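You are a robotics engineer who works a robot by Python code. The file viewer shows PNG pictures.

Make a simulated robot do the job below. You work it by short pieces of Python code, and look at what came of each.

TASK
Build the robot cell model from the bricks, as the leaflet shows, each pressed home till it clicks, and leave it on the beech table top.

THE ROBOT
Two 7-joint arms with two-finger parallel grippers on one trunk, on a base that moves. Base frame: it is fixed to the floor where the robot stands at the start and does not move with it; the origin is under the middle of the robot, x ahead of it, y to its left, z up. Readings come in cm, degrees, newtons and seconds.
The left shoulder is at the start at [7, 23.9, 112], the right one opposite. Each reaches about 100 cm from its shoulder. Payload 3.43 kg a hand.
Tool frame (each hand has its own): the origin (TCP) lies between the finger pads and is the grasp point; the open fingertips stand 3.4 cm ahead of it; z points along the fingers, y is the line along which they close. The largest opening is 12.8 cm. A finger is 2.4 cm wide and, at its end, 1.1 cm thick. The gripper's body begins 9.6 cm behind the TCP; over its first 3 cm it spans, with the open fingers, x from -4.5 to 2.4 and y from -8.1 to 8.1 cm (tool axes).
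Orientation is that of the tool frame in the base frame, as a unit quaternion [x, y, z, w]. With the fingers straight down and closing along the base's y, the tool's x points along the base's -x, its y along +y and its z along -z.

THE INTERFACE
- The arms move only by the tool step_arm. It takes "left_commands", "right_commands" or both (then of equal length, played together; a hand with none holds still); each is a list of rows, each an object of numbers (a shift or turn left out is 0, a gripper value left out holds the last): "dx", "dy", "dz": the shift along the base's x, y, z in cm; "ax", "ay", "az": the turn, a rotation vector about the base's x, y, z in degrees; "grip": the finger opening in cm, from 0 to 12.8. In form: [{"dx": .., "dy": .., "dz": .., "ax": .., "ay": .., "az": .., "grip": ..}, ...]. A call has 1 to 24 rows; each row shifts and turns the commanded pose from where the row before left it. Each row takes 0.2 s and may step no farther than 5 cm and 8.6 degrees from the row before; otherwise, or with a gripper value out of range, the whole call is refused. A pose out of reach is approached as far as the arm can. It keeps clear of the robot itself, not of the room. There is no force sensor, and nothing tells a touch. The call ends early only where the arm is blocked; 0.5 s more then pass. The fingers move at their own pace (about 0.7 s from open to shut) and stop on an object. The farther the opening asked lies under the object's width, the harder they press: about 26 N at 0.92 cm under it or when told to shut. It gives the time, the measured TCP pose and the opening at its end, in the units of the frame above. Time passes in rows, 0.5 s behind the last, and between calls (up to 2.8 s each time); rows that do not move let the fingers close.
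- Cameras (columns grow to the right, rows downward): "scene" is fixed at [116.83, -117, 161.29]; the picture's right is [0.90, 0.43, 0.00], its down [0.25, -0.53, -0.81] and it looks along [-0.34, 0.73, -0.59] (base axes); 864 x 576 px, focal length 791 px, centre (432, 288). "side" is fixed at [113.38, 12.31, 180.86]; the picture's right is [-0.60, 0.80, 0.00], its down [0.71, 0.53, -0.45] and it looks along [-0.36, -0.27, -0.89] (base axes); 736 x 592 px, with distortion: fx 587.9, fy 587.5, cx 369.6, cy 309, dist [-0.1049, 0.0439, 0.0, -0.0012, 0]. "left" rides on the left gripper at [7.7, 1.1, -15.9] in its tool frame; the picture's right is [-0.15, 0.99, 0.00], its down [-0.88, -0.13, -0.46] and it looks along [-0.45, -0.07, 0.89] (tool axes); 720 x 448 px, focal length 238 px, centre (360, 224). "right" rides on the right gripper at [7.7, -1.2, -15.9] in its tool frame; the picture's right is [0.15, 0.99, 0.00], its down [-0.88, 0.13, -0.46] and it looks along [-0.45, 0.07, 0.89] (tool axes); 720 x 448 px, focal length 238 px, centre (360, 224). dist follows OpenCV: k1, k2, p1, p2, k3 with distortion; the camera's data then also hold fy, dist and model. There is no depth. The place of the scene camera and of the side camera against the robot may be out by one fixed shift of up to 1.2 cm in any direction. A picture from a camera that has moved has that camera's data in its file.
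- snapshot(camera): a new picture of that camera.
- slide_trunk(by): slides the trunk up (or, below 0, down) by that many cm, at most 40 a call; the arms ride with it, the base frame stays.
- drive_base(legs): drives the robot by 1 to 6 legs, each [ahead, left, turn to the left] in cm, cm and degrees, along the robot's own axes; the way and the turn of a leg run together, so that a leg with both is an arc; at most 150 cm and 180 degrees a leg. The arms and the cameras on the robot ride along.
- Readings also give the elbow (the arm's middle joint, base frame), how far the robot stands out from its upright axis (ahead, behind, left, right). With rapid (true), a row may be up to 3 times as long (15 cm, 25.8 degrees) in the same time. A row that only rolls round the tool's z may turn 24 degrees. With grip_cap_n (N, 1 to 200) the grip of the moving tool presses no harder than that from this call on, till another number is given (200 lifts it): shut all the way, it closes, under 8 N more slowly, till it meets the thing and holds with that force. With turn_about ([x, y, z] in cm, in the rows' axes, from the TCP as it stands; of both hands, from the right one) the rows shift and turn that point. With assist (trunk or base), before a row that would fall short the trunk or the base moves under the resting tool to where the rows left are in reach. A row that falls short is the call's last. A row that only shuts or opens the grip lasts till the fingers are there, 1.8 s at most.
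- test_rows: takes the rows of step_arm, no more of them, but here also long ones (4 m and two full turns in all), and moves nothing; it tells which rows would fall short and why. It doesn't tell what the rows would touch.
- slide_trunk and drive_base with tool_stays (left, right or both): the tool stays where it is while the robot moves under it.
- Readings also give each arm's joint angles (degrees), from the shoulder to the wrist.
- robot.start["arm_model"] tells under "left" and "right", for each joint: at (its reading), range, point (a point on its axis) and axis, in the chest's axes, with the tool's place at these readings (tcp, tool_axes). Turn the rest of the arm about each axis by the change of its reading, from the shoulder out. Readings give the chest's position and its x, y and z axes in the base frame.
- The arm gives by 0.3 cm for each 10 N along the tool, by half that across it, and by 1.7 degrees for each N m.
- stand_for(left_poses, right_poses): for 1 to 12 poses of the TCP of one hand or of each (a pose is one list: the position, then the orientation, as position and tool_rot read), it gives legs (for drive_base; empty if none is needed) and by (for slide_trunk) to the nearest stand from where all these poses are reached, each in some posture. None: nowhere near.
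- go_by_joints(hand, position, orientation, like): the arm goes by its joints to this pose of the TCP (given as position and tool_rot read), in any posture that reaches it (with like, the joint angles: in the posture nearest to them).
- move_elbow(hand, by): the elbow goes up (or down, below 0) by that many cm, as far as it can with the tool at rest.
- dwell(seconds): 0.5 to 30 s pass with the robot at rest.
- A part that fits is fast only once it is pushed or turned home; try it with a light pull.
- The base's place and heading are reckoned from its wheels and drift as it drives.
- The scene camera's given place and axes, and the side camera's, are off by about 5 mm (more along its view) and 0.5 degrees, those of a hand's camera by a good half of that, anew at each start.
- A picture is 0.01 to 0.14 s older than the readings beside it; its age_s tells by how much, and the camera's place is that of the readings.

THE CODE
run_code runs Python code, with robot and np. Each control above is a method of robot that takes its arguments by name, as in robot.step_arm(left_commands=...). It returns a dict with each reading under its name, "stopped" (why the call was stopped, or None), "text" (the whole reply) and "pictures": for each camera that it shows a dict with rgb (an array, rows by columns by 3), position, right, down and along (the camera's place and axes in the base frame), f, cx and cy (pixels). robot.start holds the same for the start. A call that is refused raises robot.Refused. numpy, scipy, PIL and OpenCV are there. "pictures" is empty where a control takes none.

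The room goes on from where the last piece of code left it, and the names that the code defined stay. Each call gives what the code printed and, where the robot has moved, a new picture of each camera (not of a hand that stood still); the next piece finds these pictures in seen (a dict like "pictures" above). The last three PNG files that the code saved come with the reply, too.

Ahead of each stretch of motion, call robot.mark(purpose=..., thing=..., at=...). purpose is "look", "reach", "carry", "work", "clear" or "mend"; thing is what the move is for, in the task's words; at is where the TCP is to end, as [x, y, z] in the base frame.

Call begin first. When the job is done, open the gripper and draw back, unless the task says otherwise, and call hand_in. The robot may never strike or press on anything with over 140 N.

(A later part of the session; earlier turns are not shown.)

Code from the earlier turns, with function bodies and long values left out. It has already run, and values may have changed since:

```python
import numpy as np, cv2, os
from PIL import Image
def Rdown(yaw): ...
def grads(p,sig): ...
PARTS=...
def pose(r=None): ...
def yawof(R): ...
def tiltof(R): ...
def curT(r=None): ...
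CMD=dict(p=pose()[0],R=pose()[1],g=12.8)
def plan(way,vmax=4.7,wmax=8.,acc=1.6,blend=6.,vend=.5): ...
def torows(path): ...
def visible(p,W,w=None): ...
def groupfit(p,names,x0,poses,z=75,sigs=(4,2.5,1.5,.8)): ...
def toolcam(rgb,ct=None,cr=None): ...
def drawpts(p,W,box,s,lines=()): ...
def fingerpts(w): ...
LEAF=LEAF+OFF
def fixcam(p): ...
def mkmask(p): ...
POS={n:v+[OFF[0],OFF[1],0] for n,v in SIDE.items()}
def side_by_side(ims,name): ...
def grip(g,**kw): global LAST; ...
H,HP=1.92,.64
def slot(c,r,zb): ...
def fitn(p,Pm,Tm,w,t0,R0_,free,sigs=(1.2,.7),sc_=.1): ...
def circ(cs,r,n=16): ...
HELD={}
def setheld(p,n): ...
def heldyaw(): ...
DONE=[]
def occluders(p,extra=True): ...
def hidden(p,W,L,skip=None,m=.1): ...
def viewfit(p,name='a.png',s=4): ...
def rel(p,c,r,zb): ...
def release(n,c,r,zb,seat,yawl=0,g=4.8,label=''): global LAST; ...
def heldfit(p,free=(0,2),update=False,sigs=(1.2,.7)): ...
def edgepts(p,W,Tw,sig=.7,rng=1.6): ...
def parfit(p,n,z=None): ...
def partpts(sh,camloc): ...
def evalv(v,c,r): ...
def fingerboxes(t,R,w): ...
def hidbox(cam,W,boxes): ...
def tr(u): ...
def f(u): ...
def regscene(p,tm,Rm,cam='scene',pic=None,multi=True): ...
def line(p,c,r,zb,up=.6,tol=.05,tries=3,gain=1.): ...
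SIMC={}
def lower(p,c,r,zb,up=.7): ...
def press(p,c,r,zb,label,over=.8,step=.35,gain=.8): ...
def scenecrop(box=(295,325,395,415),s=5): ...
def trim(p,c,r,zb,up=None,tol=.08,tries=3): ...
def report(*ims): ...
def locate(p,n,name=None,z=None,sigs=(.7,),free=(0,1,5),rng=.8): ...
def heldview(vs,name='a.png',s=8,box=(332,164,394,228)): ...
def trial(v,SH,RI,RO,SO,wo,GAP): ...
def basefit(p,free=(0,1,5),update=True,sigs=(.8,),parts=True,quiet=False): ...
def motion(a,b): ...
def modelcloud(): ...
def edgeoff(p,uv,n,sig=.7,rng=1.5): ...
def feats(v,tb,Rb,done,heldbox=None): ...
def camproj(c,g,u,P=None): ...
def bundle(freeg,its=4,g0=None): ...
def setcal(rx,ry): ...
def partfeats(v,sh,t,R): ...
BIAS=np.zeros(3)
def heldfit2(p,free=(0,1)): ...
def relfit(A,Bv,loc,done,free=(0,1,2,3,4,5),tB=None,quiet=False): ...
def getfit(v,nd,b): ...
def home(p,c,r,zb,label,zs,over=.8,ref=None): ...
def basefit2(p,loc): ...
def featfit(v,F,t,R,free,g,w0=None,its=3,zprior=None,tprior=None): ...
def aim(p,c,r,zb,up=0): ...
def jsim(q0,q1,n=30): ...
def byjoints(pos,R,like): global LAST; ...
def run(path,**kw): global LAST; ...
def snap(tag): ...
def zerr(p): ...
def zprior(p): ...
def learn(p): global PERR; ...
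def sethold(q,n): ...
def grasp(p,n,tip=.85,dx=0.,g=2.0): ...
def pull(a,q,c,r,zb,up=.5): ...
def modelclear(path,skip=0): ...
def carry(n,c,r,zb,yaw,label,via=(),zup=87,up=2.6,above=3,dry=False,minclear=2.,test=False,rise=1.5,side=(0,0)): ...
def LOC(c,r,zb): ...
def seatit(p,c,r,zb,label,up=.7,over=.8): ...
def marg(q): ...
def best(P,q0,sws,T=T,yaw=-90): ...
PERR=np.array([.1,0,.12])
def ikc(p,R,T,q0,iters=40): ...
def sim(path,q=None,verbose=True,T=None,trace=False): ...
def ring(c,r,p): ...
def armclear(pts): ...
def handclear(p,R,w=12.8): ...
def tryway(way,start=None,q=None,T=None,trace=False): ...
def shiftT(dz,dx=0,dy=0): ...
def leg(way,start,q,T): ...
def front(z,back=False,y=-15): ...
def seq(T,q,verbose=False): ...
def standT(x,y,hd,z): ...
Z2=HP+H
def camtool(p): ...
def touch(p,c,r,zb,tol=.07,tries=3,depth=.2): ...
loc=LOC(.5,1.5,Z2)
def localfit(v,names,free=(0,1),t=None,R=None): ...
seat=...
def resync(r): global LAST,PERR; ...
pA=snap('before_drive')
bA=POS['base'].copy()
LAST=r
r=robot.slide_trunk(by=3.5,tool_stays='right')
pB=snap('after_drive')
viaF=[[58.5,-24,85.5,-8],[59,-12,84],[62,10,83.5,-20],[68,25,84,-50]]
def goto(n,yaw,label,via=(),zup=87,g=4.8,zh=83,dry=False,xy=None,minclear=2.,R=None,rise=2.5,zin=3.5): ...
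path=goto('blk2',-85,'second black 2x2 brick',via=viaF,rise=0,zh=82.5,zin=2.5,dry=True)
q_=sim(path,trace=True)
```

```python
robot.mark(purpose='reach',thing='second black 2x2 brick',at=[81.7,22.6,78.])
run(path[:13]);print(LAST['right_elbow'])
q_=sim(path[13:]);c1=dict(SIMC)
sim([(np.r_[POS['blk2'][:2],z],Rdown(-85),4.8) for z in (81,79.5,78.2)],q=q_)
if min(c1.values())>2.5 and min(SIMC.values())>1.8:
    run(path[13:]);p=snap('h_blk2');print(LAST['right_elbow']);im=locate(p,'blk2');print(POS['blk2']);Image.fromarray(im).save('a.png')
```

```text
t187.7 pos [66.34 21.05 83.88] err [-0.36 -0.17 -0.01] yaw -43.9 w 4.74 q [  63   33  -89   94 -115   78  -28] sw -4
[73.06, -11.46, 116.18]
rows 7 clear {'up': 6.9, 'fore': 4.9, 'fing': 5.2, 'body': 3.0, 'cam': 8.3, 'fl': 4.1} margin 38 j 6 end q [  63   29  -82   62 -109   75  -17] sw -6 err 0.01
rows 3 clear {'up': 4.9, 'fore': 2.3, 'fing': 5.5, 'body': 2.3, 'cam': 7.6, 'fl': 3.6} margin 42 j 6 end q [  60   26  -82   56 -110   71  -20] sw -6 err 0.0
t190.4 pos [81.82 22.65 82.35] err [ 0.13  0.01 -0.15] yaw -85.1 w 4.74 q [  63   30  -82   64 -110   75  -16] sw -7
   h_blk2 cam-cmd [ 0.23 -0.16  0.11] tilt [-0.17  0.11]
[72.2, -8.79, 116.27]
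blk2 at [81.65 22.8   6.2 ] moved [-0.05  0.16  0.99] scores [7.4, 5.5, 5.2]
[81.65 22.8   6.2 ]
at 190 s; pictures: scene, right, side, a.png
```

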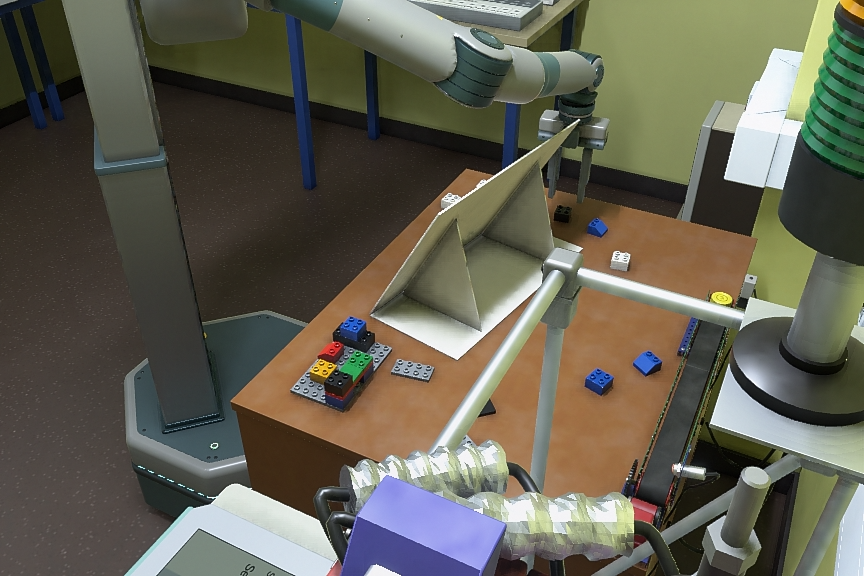

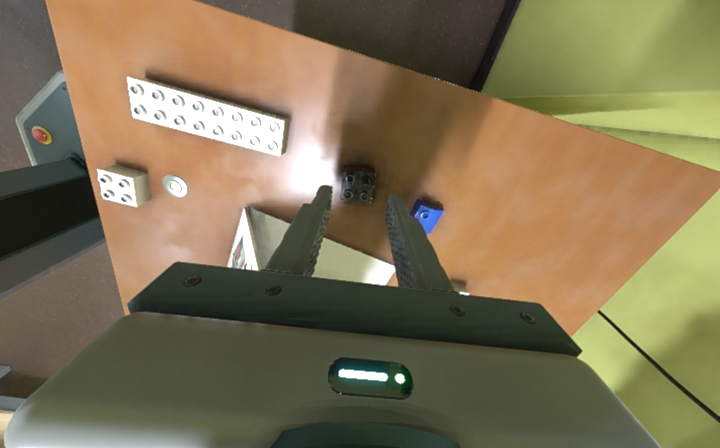

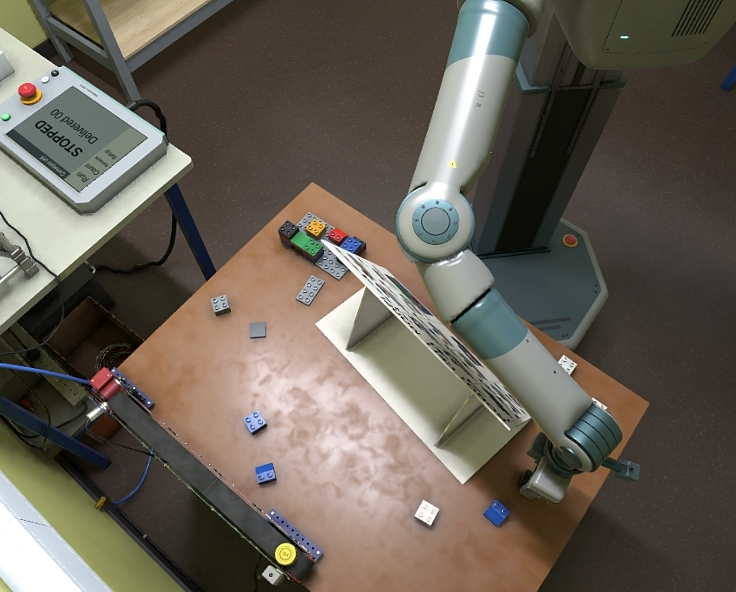

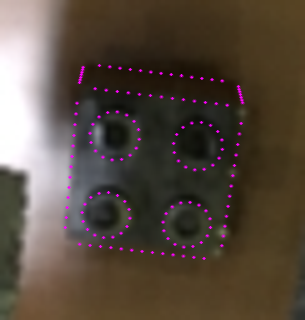

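```python
q,im=grasp(p,'blk2',tip=.85);print(SIMC);Image.fromarray(im).save('a.png')
viaB=[[72,24,84,-70],[64,16,84,-25],[59,-12,84.5,-14],[58.5,-24,86,-8],[60,-34,86.5,0]]
path=carry('blk2',6.5,1.5,Z2,0,'second black 2x2 brick',via=viaB,zup=83.5,dry=True,test=True,above=2.8)
```

```text
t191.9 pos [81.38 22.88 78.09] err [-0.04 -0.08 -0.1 ] yaw -83.8 w 3.07 q [  60   27  -82   58 -110   71  -19] sw -6
   held_blk2 cam-cmd [-0.02 -0.13  0.08] tilt [-0.17 -0.09]
blk2 at [81.41 22.91  5.82] moved [-0.24  0.11 -0.37] scores [7.6, 6.8, 5.4]
held [ 0.05 -0.    4.16] yaw in hand 89.65 seen -0.87
{'up': 5.0, 'fore': 2.6, 'fing': 5.6, 'body': 2.5, 'cam': 7.9, 'fl': 3.9}
rows 25 clear {'up': 5.6, 'fore': 3.4, 'fing': 4.8, 'body': 2.8, 'cam': 8.1, 'fl': 4.0} margin 5 j 4 end q [  40  103 -113  121 -138   26  -91] sw 68 err 0.01
clear of model 1.6
every row is in reach
at 192 s; pictures: scene, right, side, a.png
```

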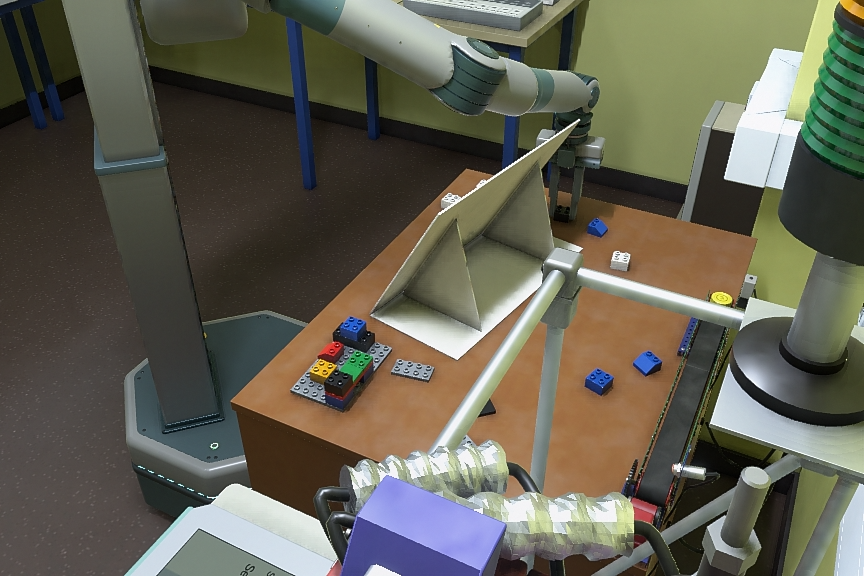

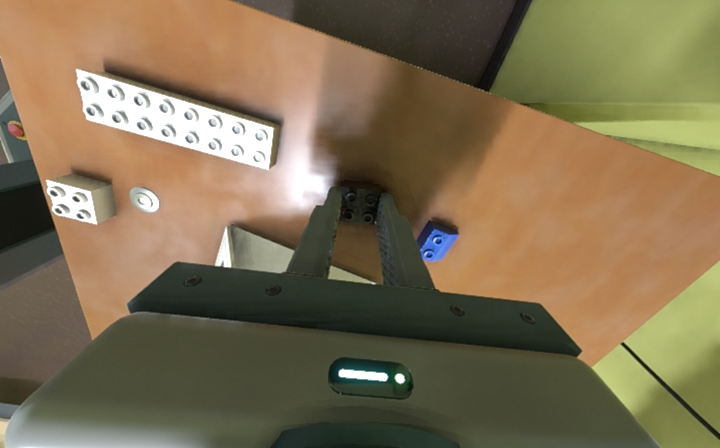

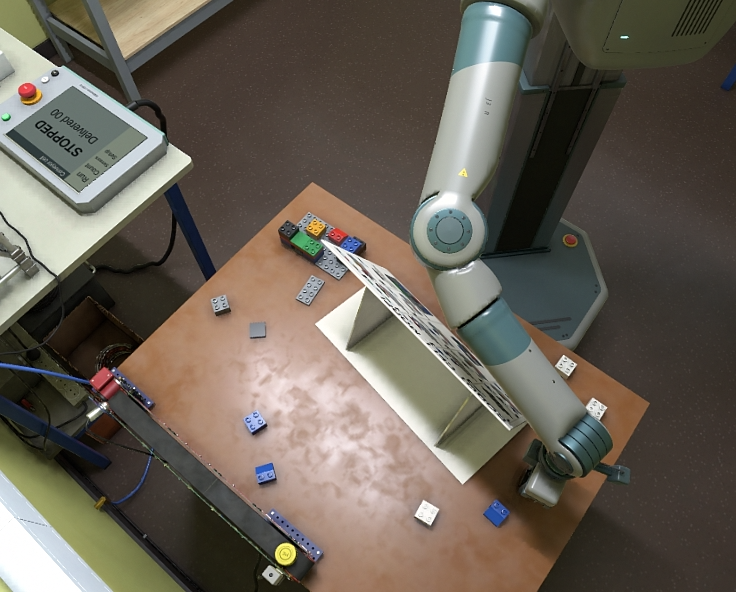

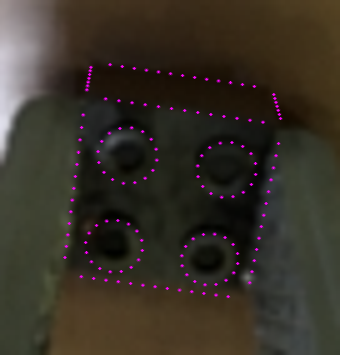

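```python
p=carry('blk2',6.5,1.5,Z2,0,'second black 2x2 brick',via=viaB,zup=83.5,above=2.8);print(HELD['t']);heldfit2(p,(0,1,5))
a=np.asarray(p['rgb'])[170:240,330:395].astype(float);a=(255*(a/255)**.5).astype(np.uint8);a=cv2.resize(a,None,fx=7,fy=7,interpolation=cv2.INTER_CUBIC);report(a)
```

```text
rows 25 clear {'up': 5.6, 'fore': 3.4, 'fing': 4.8, 'body': 2.8, 'cam': 8.1, 'fl': 4.0} margin 5 j 4 end q [  40  103 -113  121 -138   26  -91] sw 68 err 0.01
clear of model 1.6
t198.8 pos [ 62.6  -41.4   83.24] err [-0.   -0.25 -0.08] yaw 0.5 w 3.07 q [  40  104 -113  122 -138   26  -91] sw 68
   hov_blk2 cam-cmd [ 0.1  -0.27  0.16] tilt [ 0.16 -0.4 ]
   in hand [0.05 0.   4.16] moved [-0.  0.  0.] 0.36
   model [ 64.29 -38.03  74.18] 89.87 lean [ 0.51 -0.1 ] rms 0.45 | part against seat [-0.06 -0.16  2.57] yaw off 0.21
[ 0.05 -0.    4.16]
   in hand [0.05 0.   4.16] moved [-0.  0.  0.] 0.36 turn -0.1
at 199 s; pictures: scene, right, side, a.png
```

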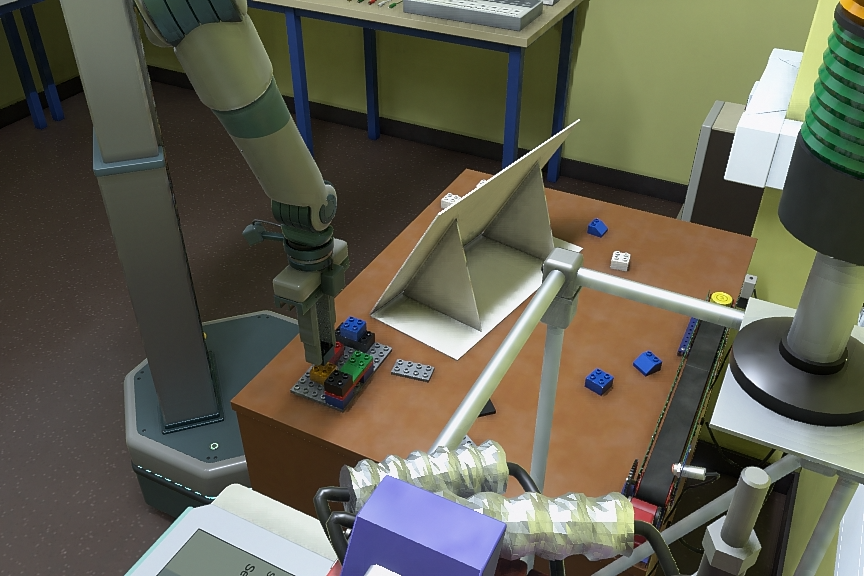

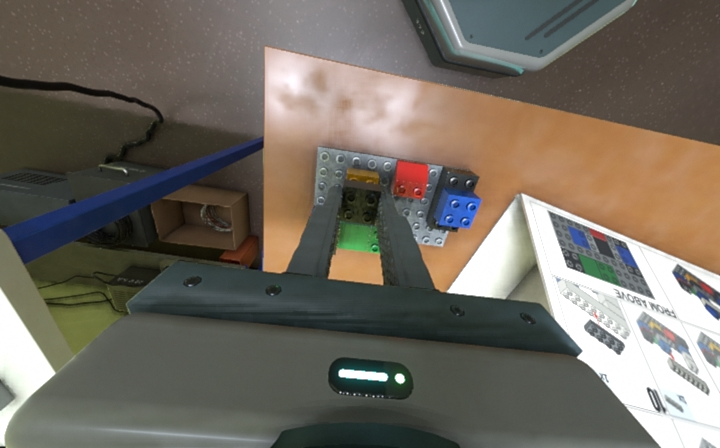

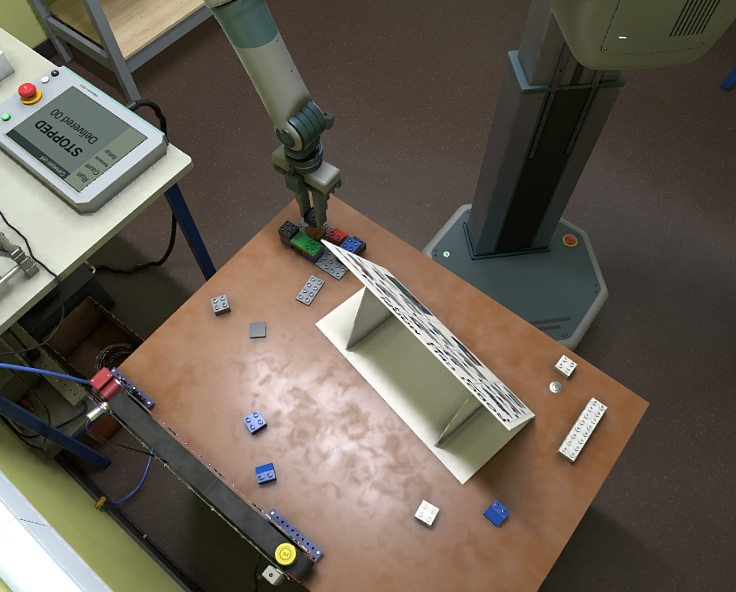

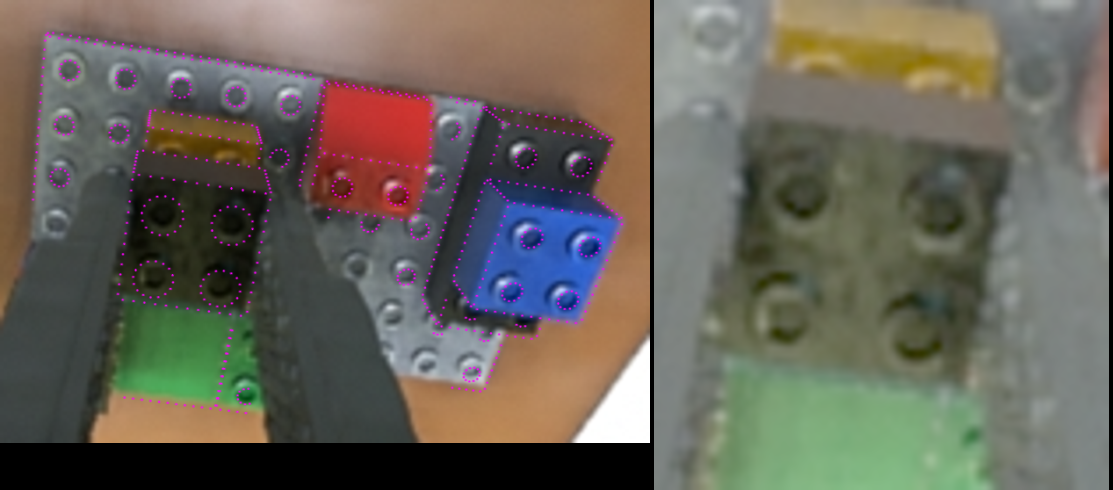

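```python
G0=.36
def touch(p,c,r,zb,tol=.07,tries=3,depth=.2):
    ref=p;a,R=aim(p,c,r,zb);zs=a[2];g=CMD['g'];z0=CMD['p'][2]
    xy=CMD['p'][:2]+.8*(a[:2]-CMD['p'][:2]);path=[(np.r_[xy,z],R,g) for z in np.linspace(z0-.08,zs+depth,3)]
    for i in range(tries):
        run(path);p=snap('touch');aim(p,c,r,zb);t,Rm,sB=relfit(ref,p,LOC(c,r,zb),DONE)
        e=(sB[2]-HELD['t'][2])-G0                      # in contact the gap is the stud height
        ry=HELD['t']-camtool(p);ry/=ry[2];ry[1]=0
        k=1 if e>0 else .5;HELD['t']=HELD['t']+k*e*ry;zs+=k*e
        d=p['R']@(HELD['t']-sB)-BIAS;p['dt']=d;print('   in contact, off by',d,'z corr',round(e,2))
        if np.hypot(*d[:2])<tol or i==tries-1: break
        xy=CMD['p'][:2]-.85*d[:2]
        path=[(np.r_[CMD['p'][:2],zs+.58],R,g),(np.r_[xy,zs+.62],R,g),(np.r_[xy,zs+.5],R,g),(np.r_[xy,zs+.36],R,g),(np.r_[xy,zs+depth],R,g)]
    viewfit(p);return p,zs,ref
def seatit(p,c,r,zb,label,up=.75,over=.8):
    global ZS,REF
    p=lower(p,c,r,zb,up=up);p=trim(p,c,r,zb,tol=.13);p,ZS,REF=touch(p,c,r,zb);ok=False;seat=None;q=p
    if np.hypot(*p['dt'][:2])<.075:
        seat,q=home(p,c,r,zb,label,ZS,over=over,ref=REF)
        if q['gap']<.2 and q['slip']<.08: seat,ok=pull(seat,q,c,r,zb)
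    return seat,ok,q
seat,ok,q=seatit(p,6.5,1.5,Z2,'second black 2x2 brick');print(seat,ok);report(scenecrop((280,310,380,410)))
```

```text
t199.7 pos [ 62.74 -41.09  81.48] err [ 0.07 -0.1  -0.02] yaw 0.5 w 3.07 q [  41  102 -115  120 -141   25  -88] sw 69
   low cam-cmd [0.04 0.01 0.07] tilt [ 0.17 -0.45]
   model [ 64.23 -37.86  74.07] 89.7 lean [ 0.37 -0.16] rms 0.44 | part against seat [0.01 0.11 0.78] yaw off 0.28
t200.6 pos [ 62.64 -41.26  81.14] err [-0.01 -0.19  0.22] yaw -0.1 w 3.07 q [  41  101 -116  119 -142   25  -86] sw 70
   touch cam-cmd [ 0.1  -0.24  0.34] tilt [ 0.09 -0.3 ]
   model [ 64.32 -38.02  74.07] 89.74 lean [ 0.45 -1.27] rms 0.41 | part against seat [-0.03 -0.02  0.52] yaw off -0.32
   low touch model lean [-1.33 -1.14] z 0.12 seat in tool [ 0.06 -0.11  4.94] -> [0.07 0.   4.62] rms 0.13
   in contact, off by [ 0.06 -0.01  0.36] z corr 0.1
t201.5 pos [ 62.61 -41.24  80.76] err [-0.04 -0.17  0.75] yaw -0.1 w 3.07 q [  41  100 -116  118 -142   24  -85] sw 70
   press cam-cmd [-0.02 -0.23  0.85] tilt [-0.05 -0.52]
   model [ 64.23 -38.    74.02] 89.78 lean [ 0.38 -1.39] rms 0.41 | part against seat [-0.   -0.01  0.1 ] yaw off -0.29
   low press model lean [-1.23 -1.23] z 0.04 seat in tool [ 0.06 -0.11  4.94] -> [0.05 0.01 4.31] rms 0.14
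   in hand [ 0.01 -0.    4.26] moved [ 0. -0. -0.] 0.32
   gap 0.05 slip sign -0.0
t202.5 pos [ 62.68 -41.05  81.25] err [ 0.03  0.02 -0.07] yaw 0.0 w 3.05 q [  40  101 -115  119 -141   25  -87] sw 70
   pull cam-cmd [ 0.08 -0.15  0.13] tilt [ 0.13 -0.35]
   model [ 64.3  -37.93  74.59] 89.83 lean [ 0.54 -1.16] rms 0.40 | part against seat [-0.   -0.02  0.09] yaw off -0.32
hand rose 0.54 model scale 1.001 shift [ 0.07 -0.08] 0.98 HOLDS
[ 62.65 -41.07  80.74] True
at 202 s; pictures: scene, right, side, a.png
```

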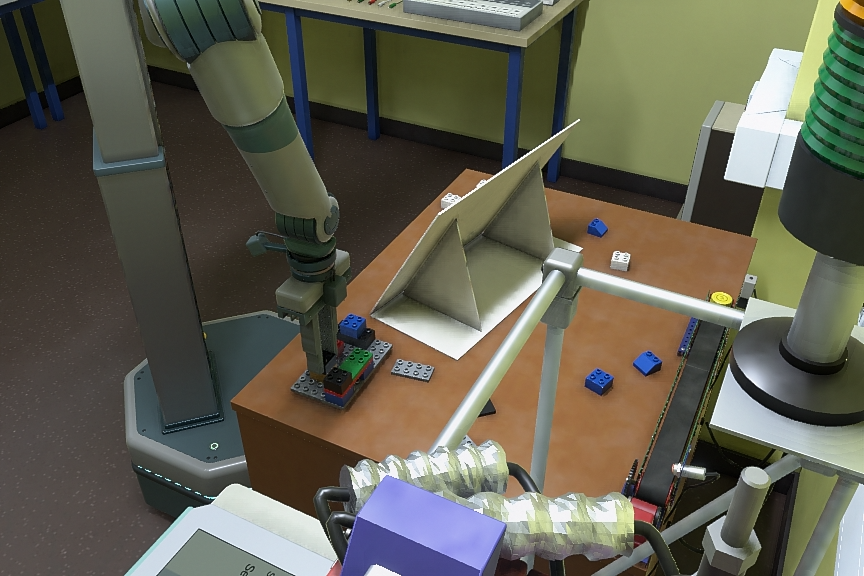

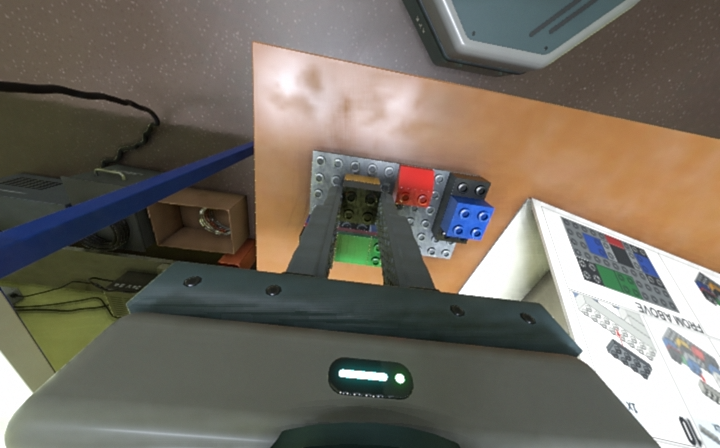

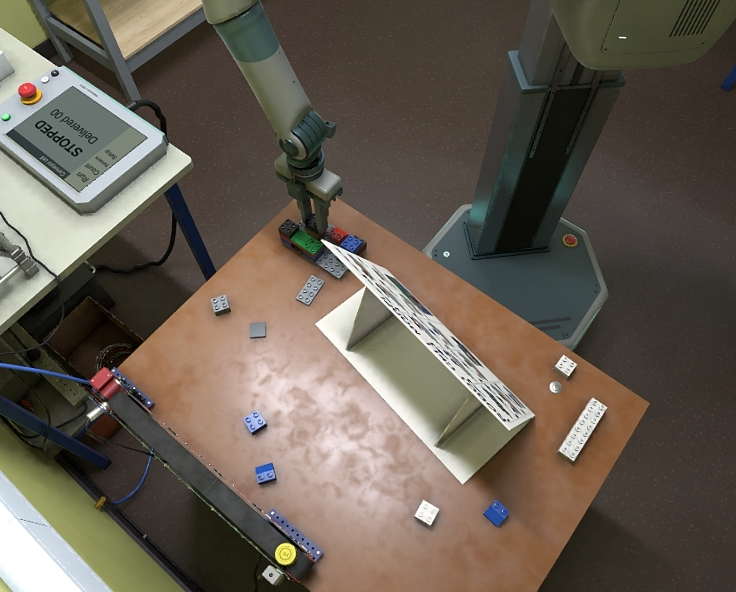

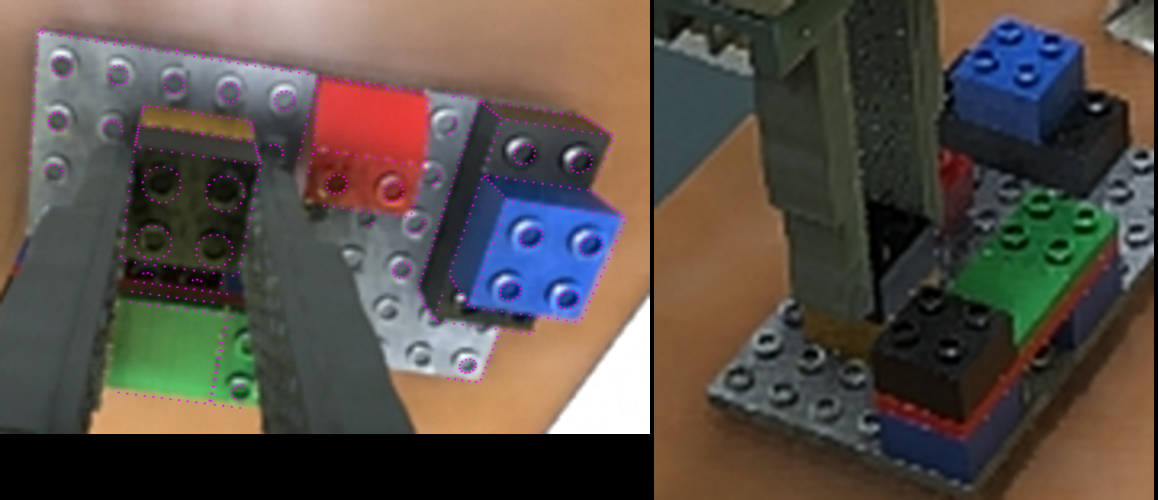

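```python
release('blk2',6.5,1.5,Z2,seat,label='second black 2x2 brick')
print(POS['grey'],PARTS['grey'])
p=goto('grey',-31.6,'grey 2x2 brick',zup=86,zh=82.5,zin=3);im=locate(p,'grey');Image.fromarray(im).save('a.png')
```

```text
released blk2 4.73 None
[ 88.39 -45.41 -31.65] (('brick', 2, 2), 88, -44.4, -30)
rows 10 clear {'up': 26.8, 'fore': 14.3, 'fing': 11.9, 'body': 8.6, 'cam': 12.1, 'fl': 11.9} margin 21 j 4 end q [  39   90  -92   74  -70   41 -130] sw 48 err 0.0
clear of model 2.9
t205.8 pos [ 88.49 -45.38  82.55] err [0.1  0.03 0.05] yaw -31.6 w 4.73 q [  38   91  -91   75  -69   40 -131] sw 49
   h_grey cam-cmd [0.04 0.   0.1 ] tilt [-0.11 -0.27]
grey at [ 88.14 -45.5  -32.4 ] moved [-0.24 -0.09 -0.75] scores [10.1, 6.7, 5.7]
at 206 s; pictures: scene, right, side, a.png
```

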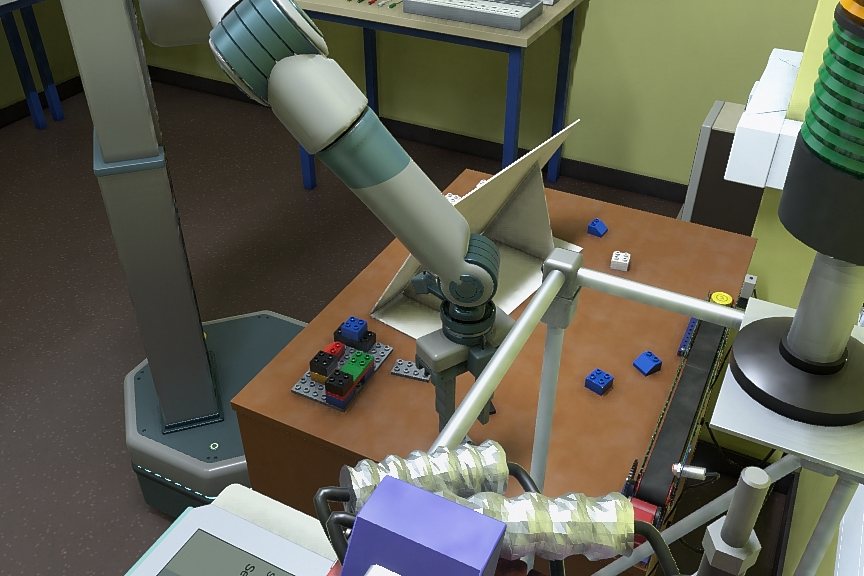

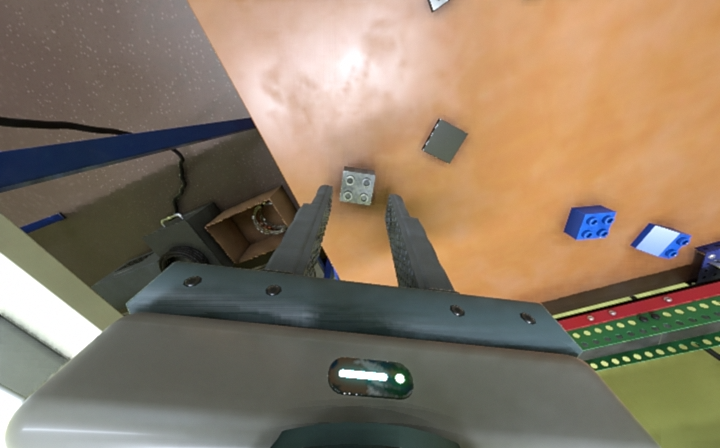

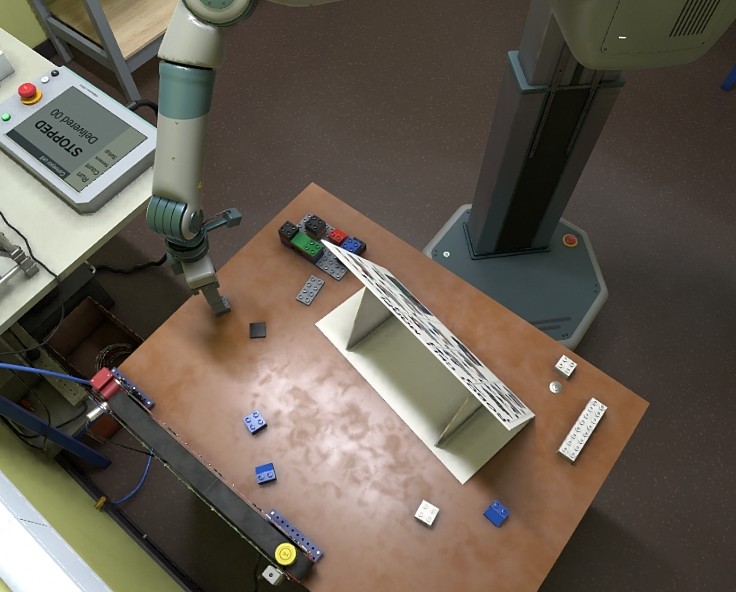

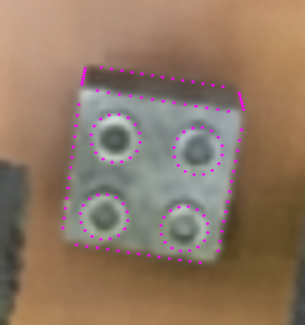

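```python
Z3_=HP+2*H;Z4_=HP+3*H;Z5_=HP+4*H
q,im=grasp(p,'grey',tip=.85)
p=carry('grey',6.5,1.5,Z3_,0,'grey 2x2 brick',zup=84,above=2.5);print(HELD['t']);heldfit2(p,(0,1,5));report(im)
```

```text
t207.4 pos [ 88.25 -45.64  78.04] err [ 0.15 -0.14 -0.1 ] yaw -32.2 w 3.05 q [  35   86  -92   69  -64   36 -134] sw 53
   held_grey cam-cmd [ 0.15 -0.18  0.13] tilt [ 0.01 -0.35]
grey at [ 88.27 -45.68 -32.17] moved [ 0.12 -0.17  0.23] scores [7.6, 5.6, 4.9]
held [-0.03 -0.    4.13] yaw in hand -0.09 seen -0.22
rows 10 clear {'up': 24.9, 'fore': 14.5, 'fing': 12.8, 'body': 8.6, 'cam': 12.7, 'fl': 12.1} margin 19 j 4 end q [  36  106 -108  124 -135   27  -92] sw 67 err 0.01
clear of model 2.2
t210.1 pos [ 62.34 -41.23  85.35] err [-0.2  -0.18  0.15] yaw 0.1 w 3.05 q [  39  107 -111  124 -135   27  -93] sw 66
   hov_grey cam-cmd [-0.09 -0.18  0.28] tilt [ 0.01 -0.28]
   in hand [-0.01 -0.01  4.13] moved [ 0.02 -0.   -0.  ] 0.48
   model [ 64.3  -37.93  74.13] 89.63 lean [ 0.57 -0.02] rms 0.44 | part against seat [-0.26 -0.1   2.73] yaw off 0.21
[-0.02 -0.    4.13]
   in hand [-0.01 -0.    4.13] moved [0.01 0.   0.  ] 0.49 turn 0.34
at 210 s; pictures: scene, right, side, a.png
```

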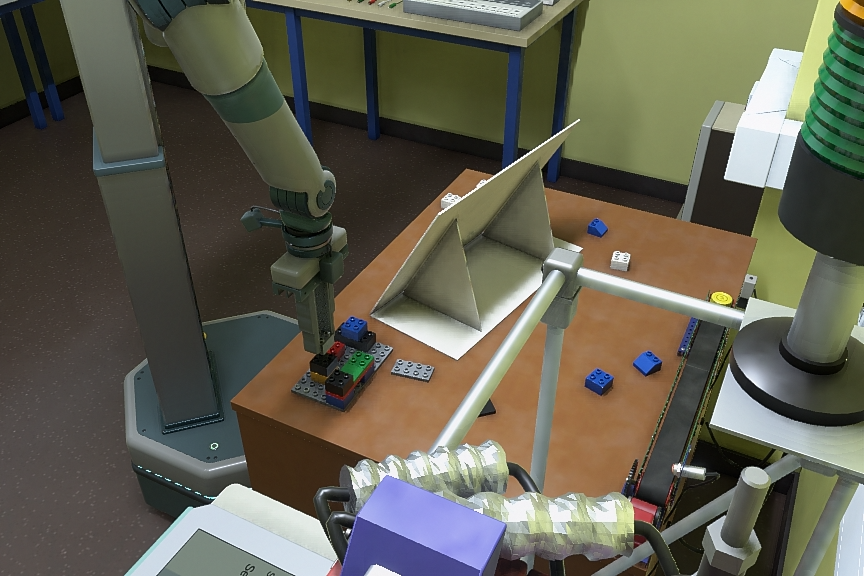

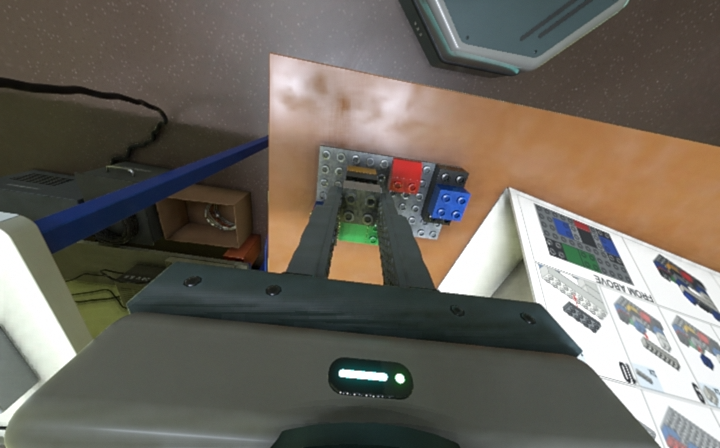

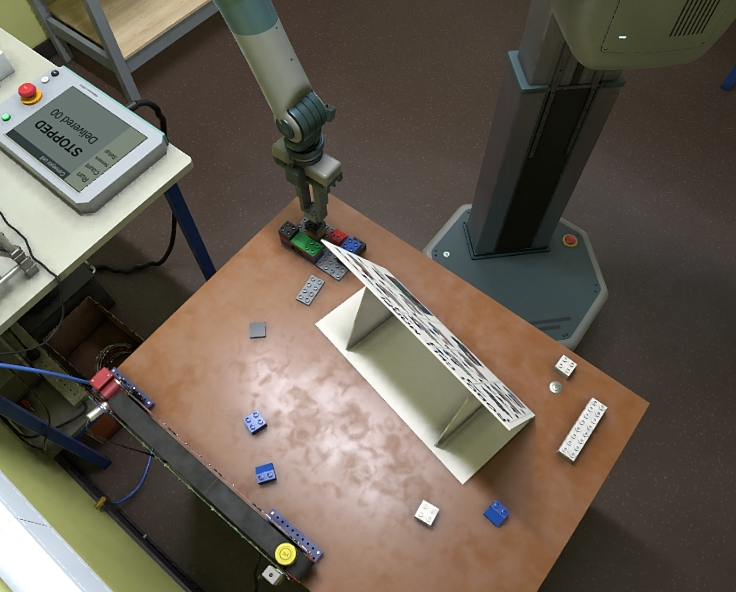

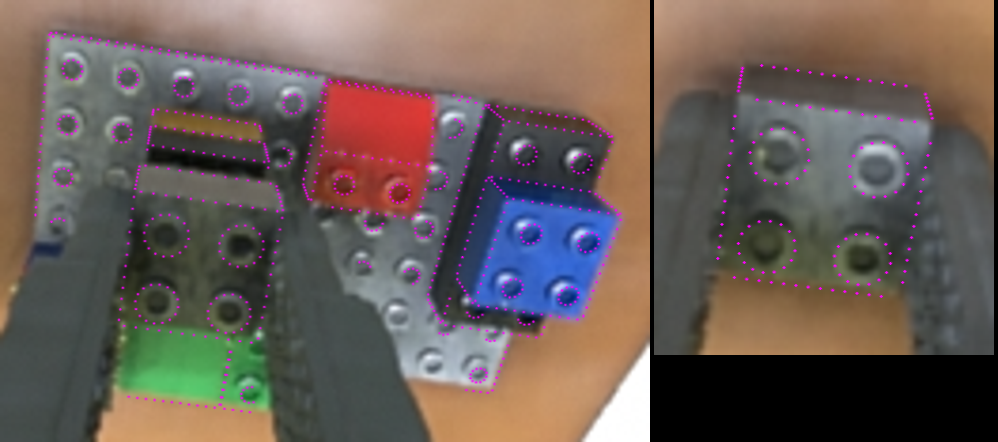

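```python
seat,ok,q=seatit(p,6.5,1.5,Z3_,'grey 2x2 brick');print(seat,ok);report(scenecrop((280,310,380,410)))
```

```text
t211.0 pos [ 62.64 -41.06  83.29] err [-0.16 -0.1   0.06] yaw -0.6 w 3.05 q [  40  104 -113  122 -138   26  -90] sw 68
   low cam-cmd [-0.01 -0.05  0.18] tilt [ 0.17 -0.32]
   model [ 64.42 -37.81  74.12] 89.68 lean [ 0.55 -0.08] rms 0.44 | part against seat [-0.05  0.02  0.66] yaw off -0.25
t211.9 pos [ 62.75 -41.18  83.05] err [-0.09 -0.21  0.28] yaw 0.1 w 3.05 q [  40  104 -113  121 -138   26  -91] sw 68
   touch cam-cmd [ 0.1  -0.14  0.28] tilt [ 0.18 -0.18]
   model [ 64.57 -37.8   73.99] 90.17 lean [ 0.35 -1.01] rms 0.42 | part against seat [-0.06 -0.03  0.5 ] yaw off -0.27
   low touch model lean [-1.01 -1.11] z -0.1 seat in tool [-0.08 -0.02  4.79] -> [-0.02  0.01  4.65] rms 0.14
   in contact, off by [ 0.06 -0.01  0.36] z corr 0.15
t212.7 pos [ 62.83 -41.14  82.74] err [-0.01 -0.17  0.82] yaw 0.1 w 3.04 q [  40  103 -113  120 -138   26  -90] sw 68
   press cam-cmd [ 0.05 -0.19  0.91] tilt [ 0.2 -0.3]
   model [ 64.52 -37.81  74.06] 90.13 lean [ 0.52 -1.29] rms 0.40 | part against seat [-0.01 -0.02  0.07] yaw off -0.37
   low press model lean [-0.86 -1.14] z -0.01 seat in tool [-0.08 -0.02  4.79] -> [-0.02  0.02  4.33] rms 0.14
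   in hand [-0.1   0.    4.29] moved [-0.02  0.01 -0.  ] 0.39
   gap 0.05 slip sign 0.02
t213.7 pos [ 62.81 -41.1   83.22] err [-0.03 -0.13 -0.02] yaw 0.1 w 3.02 q [  39  104 -112  121 -137   26  -91] sw 68
   pull cam-cmd [ 0.15 -0.05  0.1 ] tilt [ 0.24 -0.25]
   model [ 64.61 -37.68  74.58] 90.24 lean [ 0.52 -1.04] rms 0.39 | part against seat [-0.01 -0.04  0.03] yaw off -0.35
hand rose 0.49 model scale 0.9998 shift [ 0.08 -0.06] 0.98 HOLDS
[ 62.84 -40.97  82.66] True
at 214 s; pictures: scene, right, side, a.png
```

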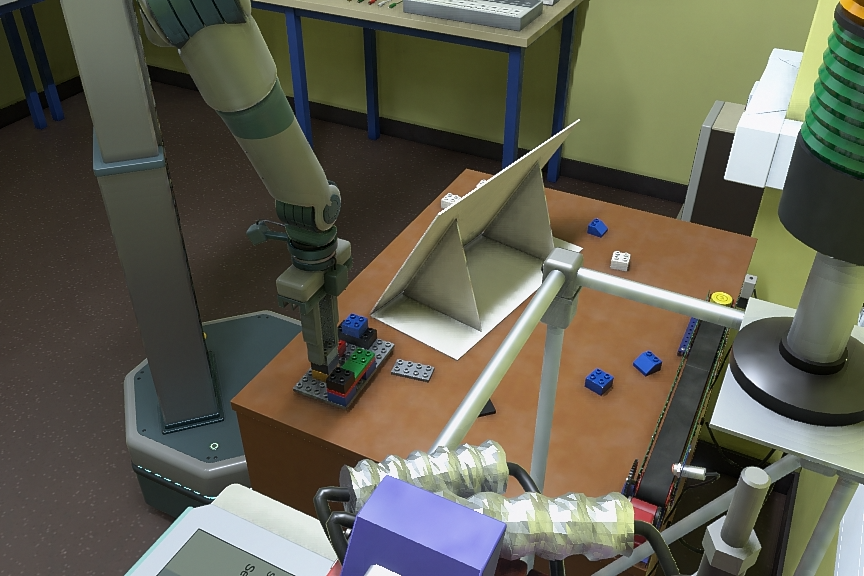

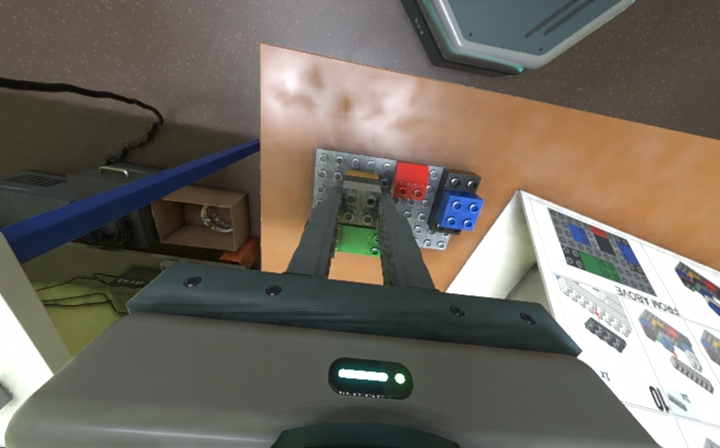

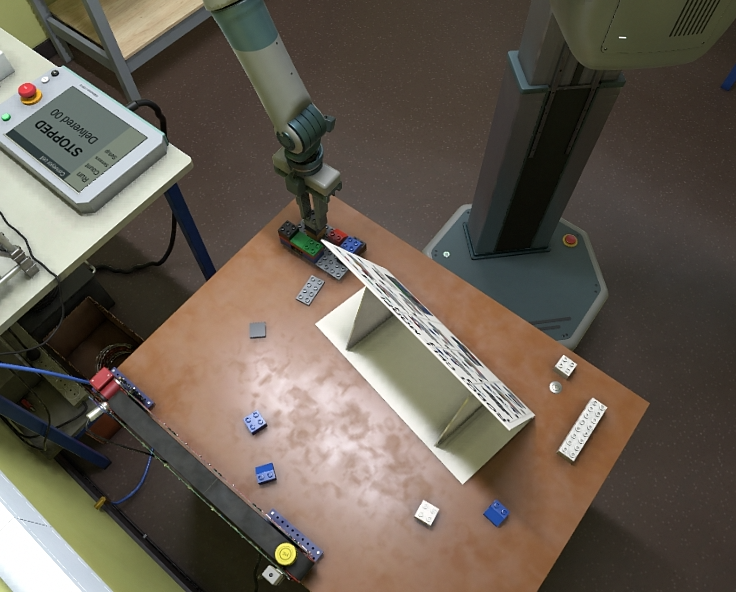

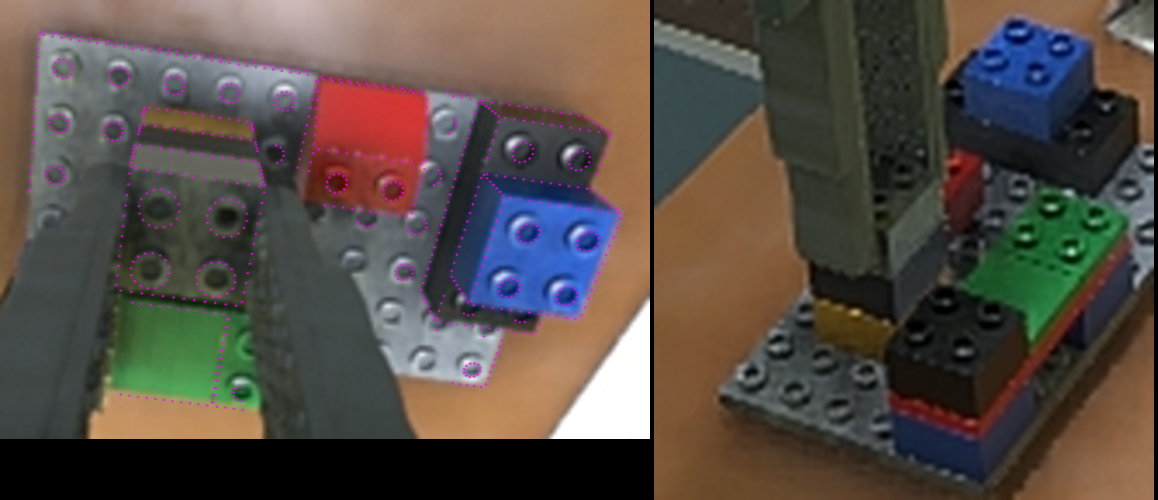

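```python
release('grey',6.5,1.5,Z3_,seat,label='grey 2x2 brick')
print(POS['white2'],PARTS['white2'])
p=goto('white2',-3,'white 2x2 brick',via=[[59,-27,85.5,-8],[59,-10,84.5,-12]],zup=86.2,zh=82.5,zin=2.5,rise=2);im=locate(p,'white2');Image.fromarray(im).save('a.png')
```

```text
released grey 4.73 None
[58.71 16.98 -3.23] (('brick', 2, 2), 58.1, 17.9, 0)
rows 17 clear {'up': 9.4, 'fore': 11.1, 'fing': 3.9, 'body': 6.4, 'cam': 14.2, 'fl': 10.5} margin 6 j 4 end q [  62   34  -96  105 -119   76  -56] sw -2 err 0.01
clear of model 2.8
t218.5 pos [58.81 16.84 82.45] err [ 0.1  -0.14 -0.05] yaw -3.0 w 4.73 q [  63   34  -98  107 -119   75  -54] sw -0
   h_white2 cam-cmd [ 0.13 -0.14  0.05] tilt [ 0.07 -0.36]
white2 at [58.4  17.27 -3.2 ] moved [-0.31  0.29  0.03] scores [12.5, 8.5, 7.5]
at 218 s; pictures: scene, right, side, a.png
```

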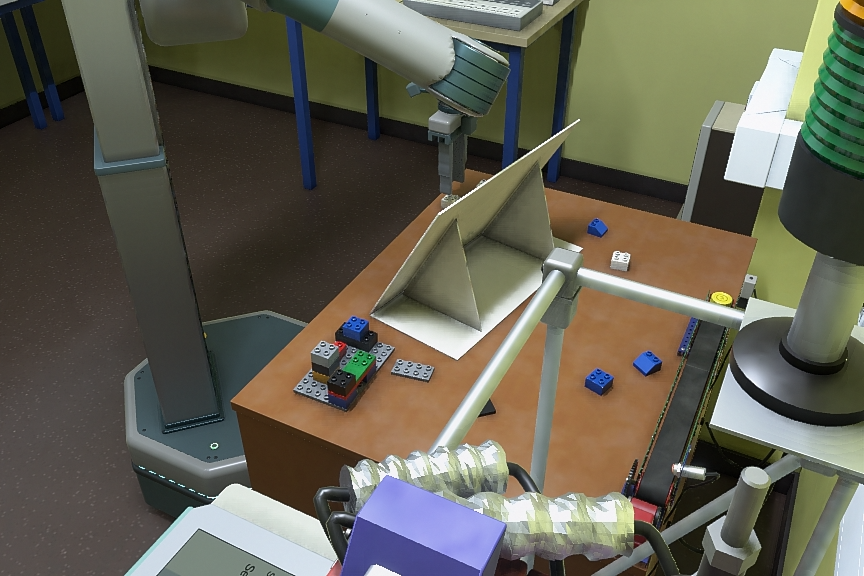

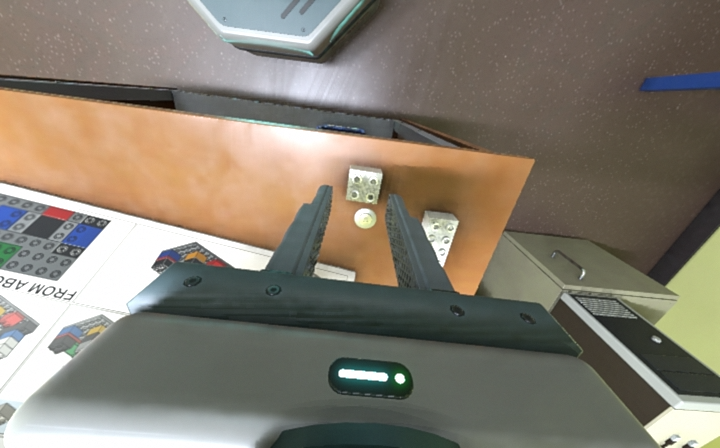

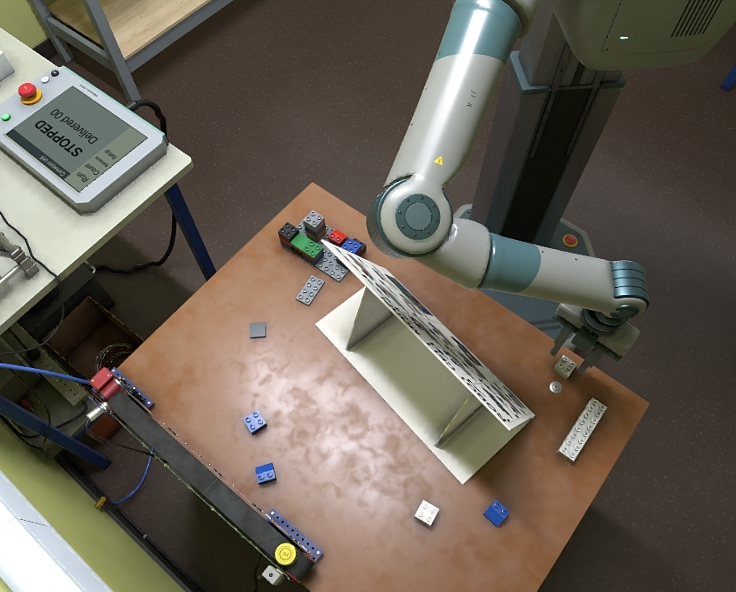

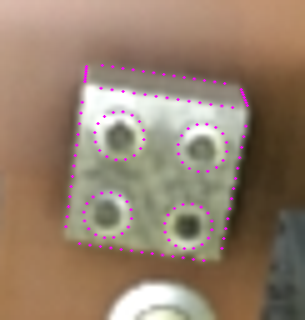

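```python
q,im=grasp(p,'white2',tip=.85)
p=carry('white2',.5,1.5,Z3_,0,'white 2x2 brick',via=[[59,-10,85,-10],[59.5,-24,86.5,-6]],zup=83,above=2.,minclear=1.7);print(HELD['t']);heldfit2(p,(0,1,5));report(im)
```

```text
t220.0 pos [58.26 17.31 78.1 ] err [-0.01 -0.1  -0.08] yaw -3.0 w 3.06 q [  60   32  -99  102 -122   72  -56] sw -0
   held_white2 cam-cmd [ 0.06 -0.06  0.05] tilt [ 0.05 -0.42]
white2 at [58.37 17.33 -1.88] moved [-0.03  0.06  1.32] scores [9.0, 9.0, 6.0]
held [-0.06 -0.01  4.14] yaw in hand 0.46 seen 1.16
rows 15 clear {'up': 9.0, 'fore': 10.8, 'fing': 3.3, 'body': 4.6, 'cam': 11.8, 'fl': 8.3} margin 6 j 4 end q [  49   99 -110  130 -134   43  -86] sw 51 err 0.01
clear of model 2.2
t223.7 pos [ 62.76 -31.32  85.23] err [-0.07 -0.15  0.04] yaw -0.3 w 3.05 q [  49   99 -110  131 -135   44  -85] sw 51
   hov_white2 cam-cmd [ 0.02 -0.19  0.13] tilt [ 0.07 -0.13]
   in hand [ 0.02 -0.02  4.14] moved [ 0.09 -0.01  0.  ] 0.52
   model [ 64.59 -37.72  74.04] 90.33 lean [ 0.71 -0.24] rms 0.50 | part against seat [-0.15 -0.01  2.61] yaw off -0.35
[-0.01 -0.01  4.14]
   in hand [ 0.07 -0.03  4.14] moved [ 0.08 -0.02  0.  ] 0.46 turn 0.54
at 224 s; pictures: scene, right, side, a.png
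```

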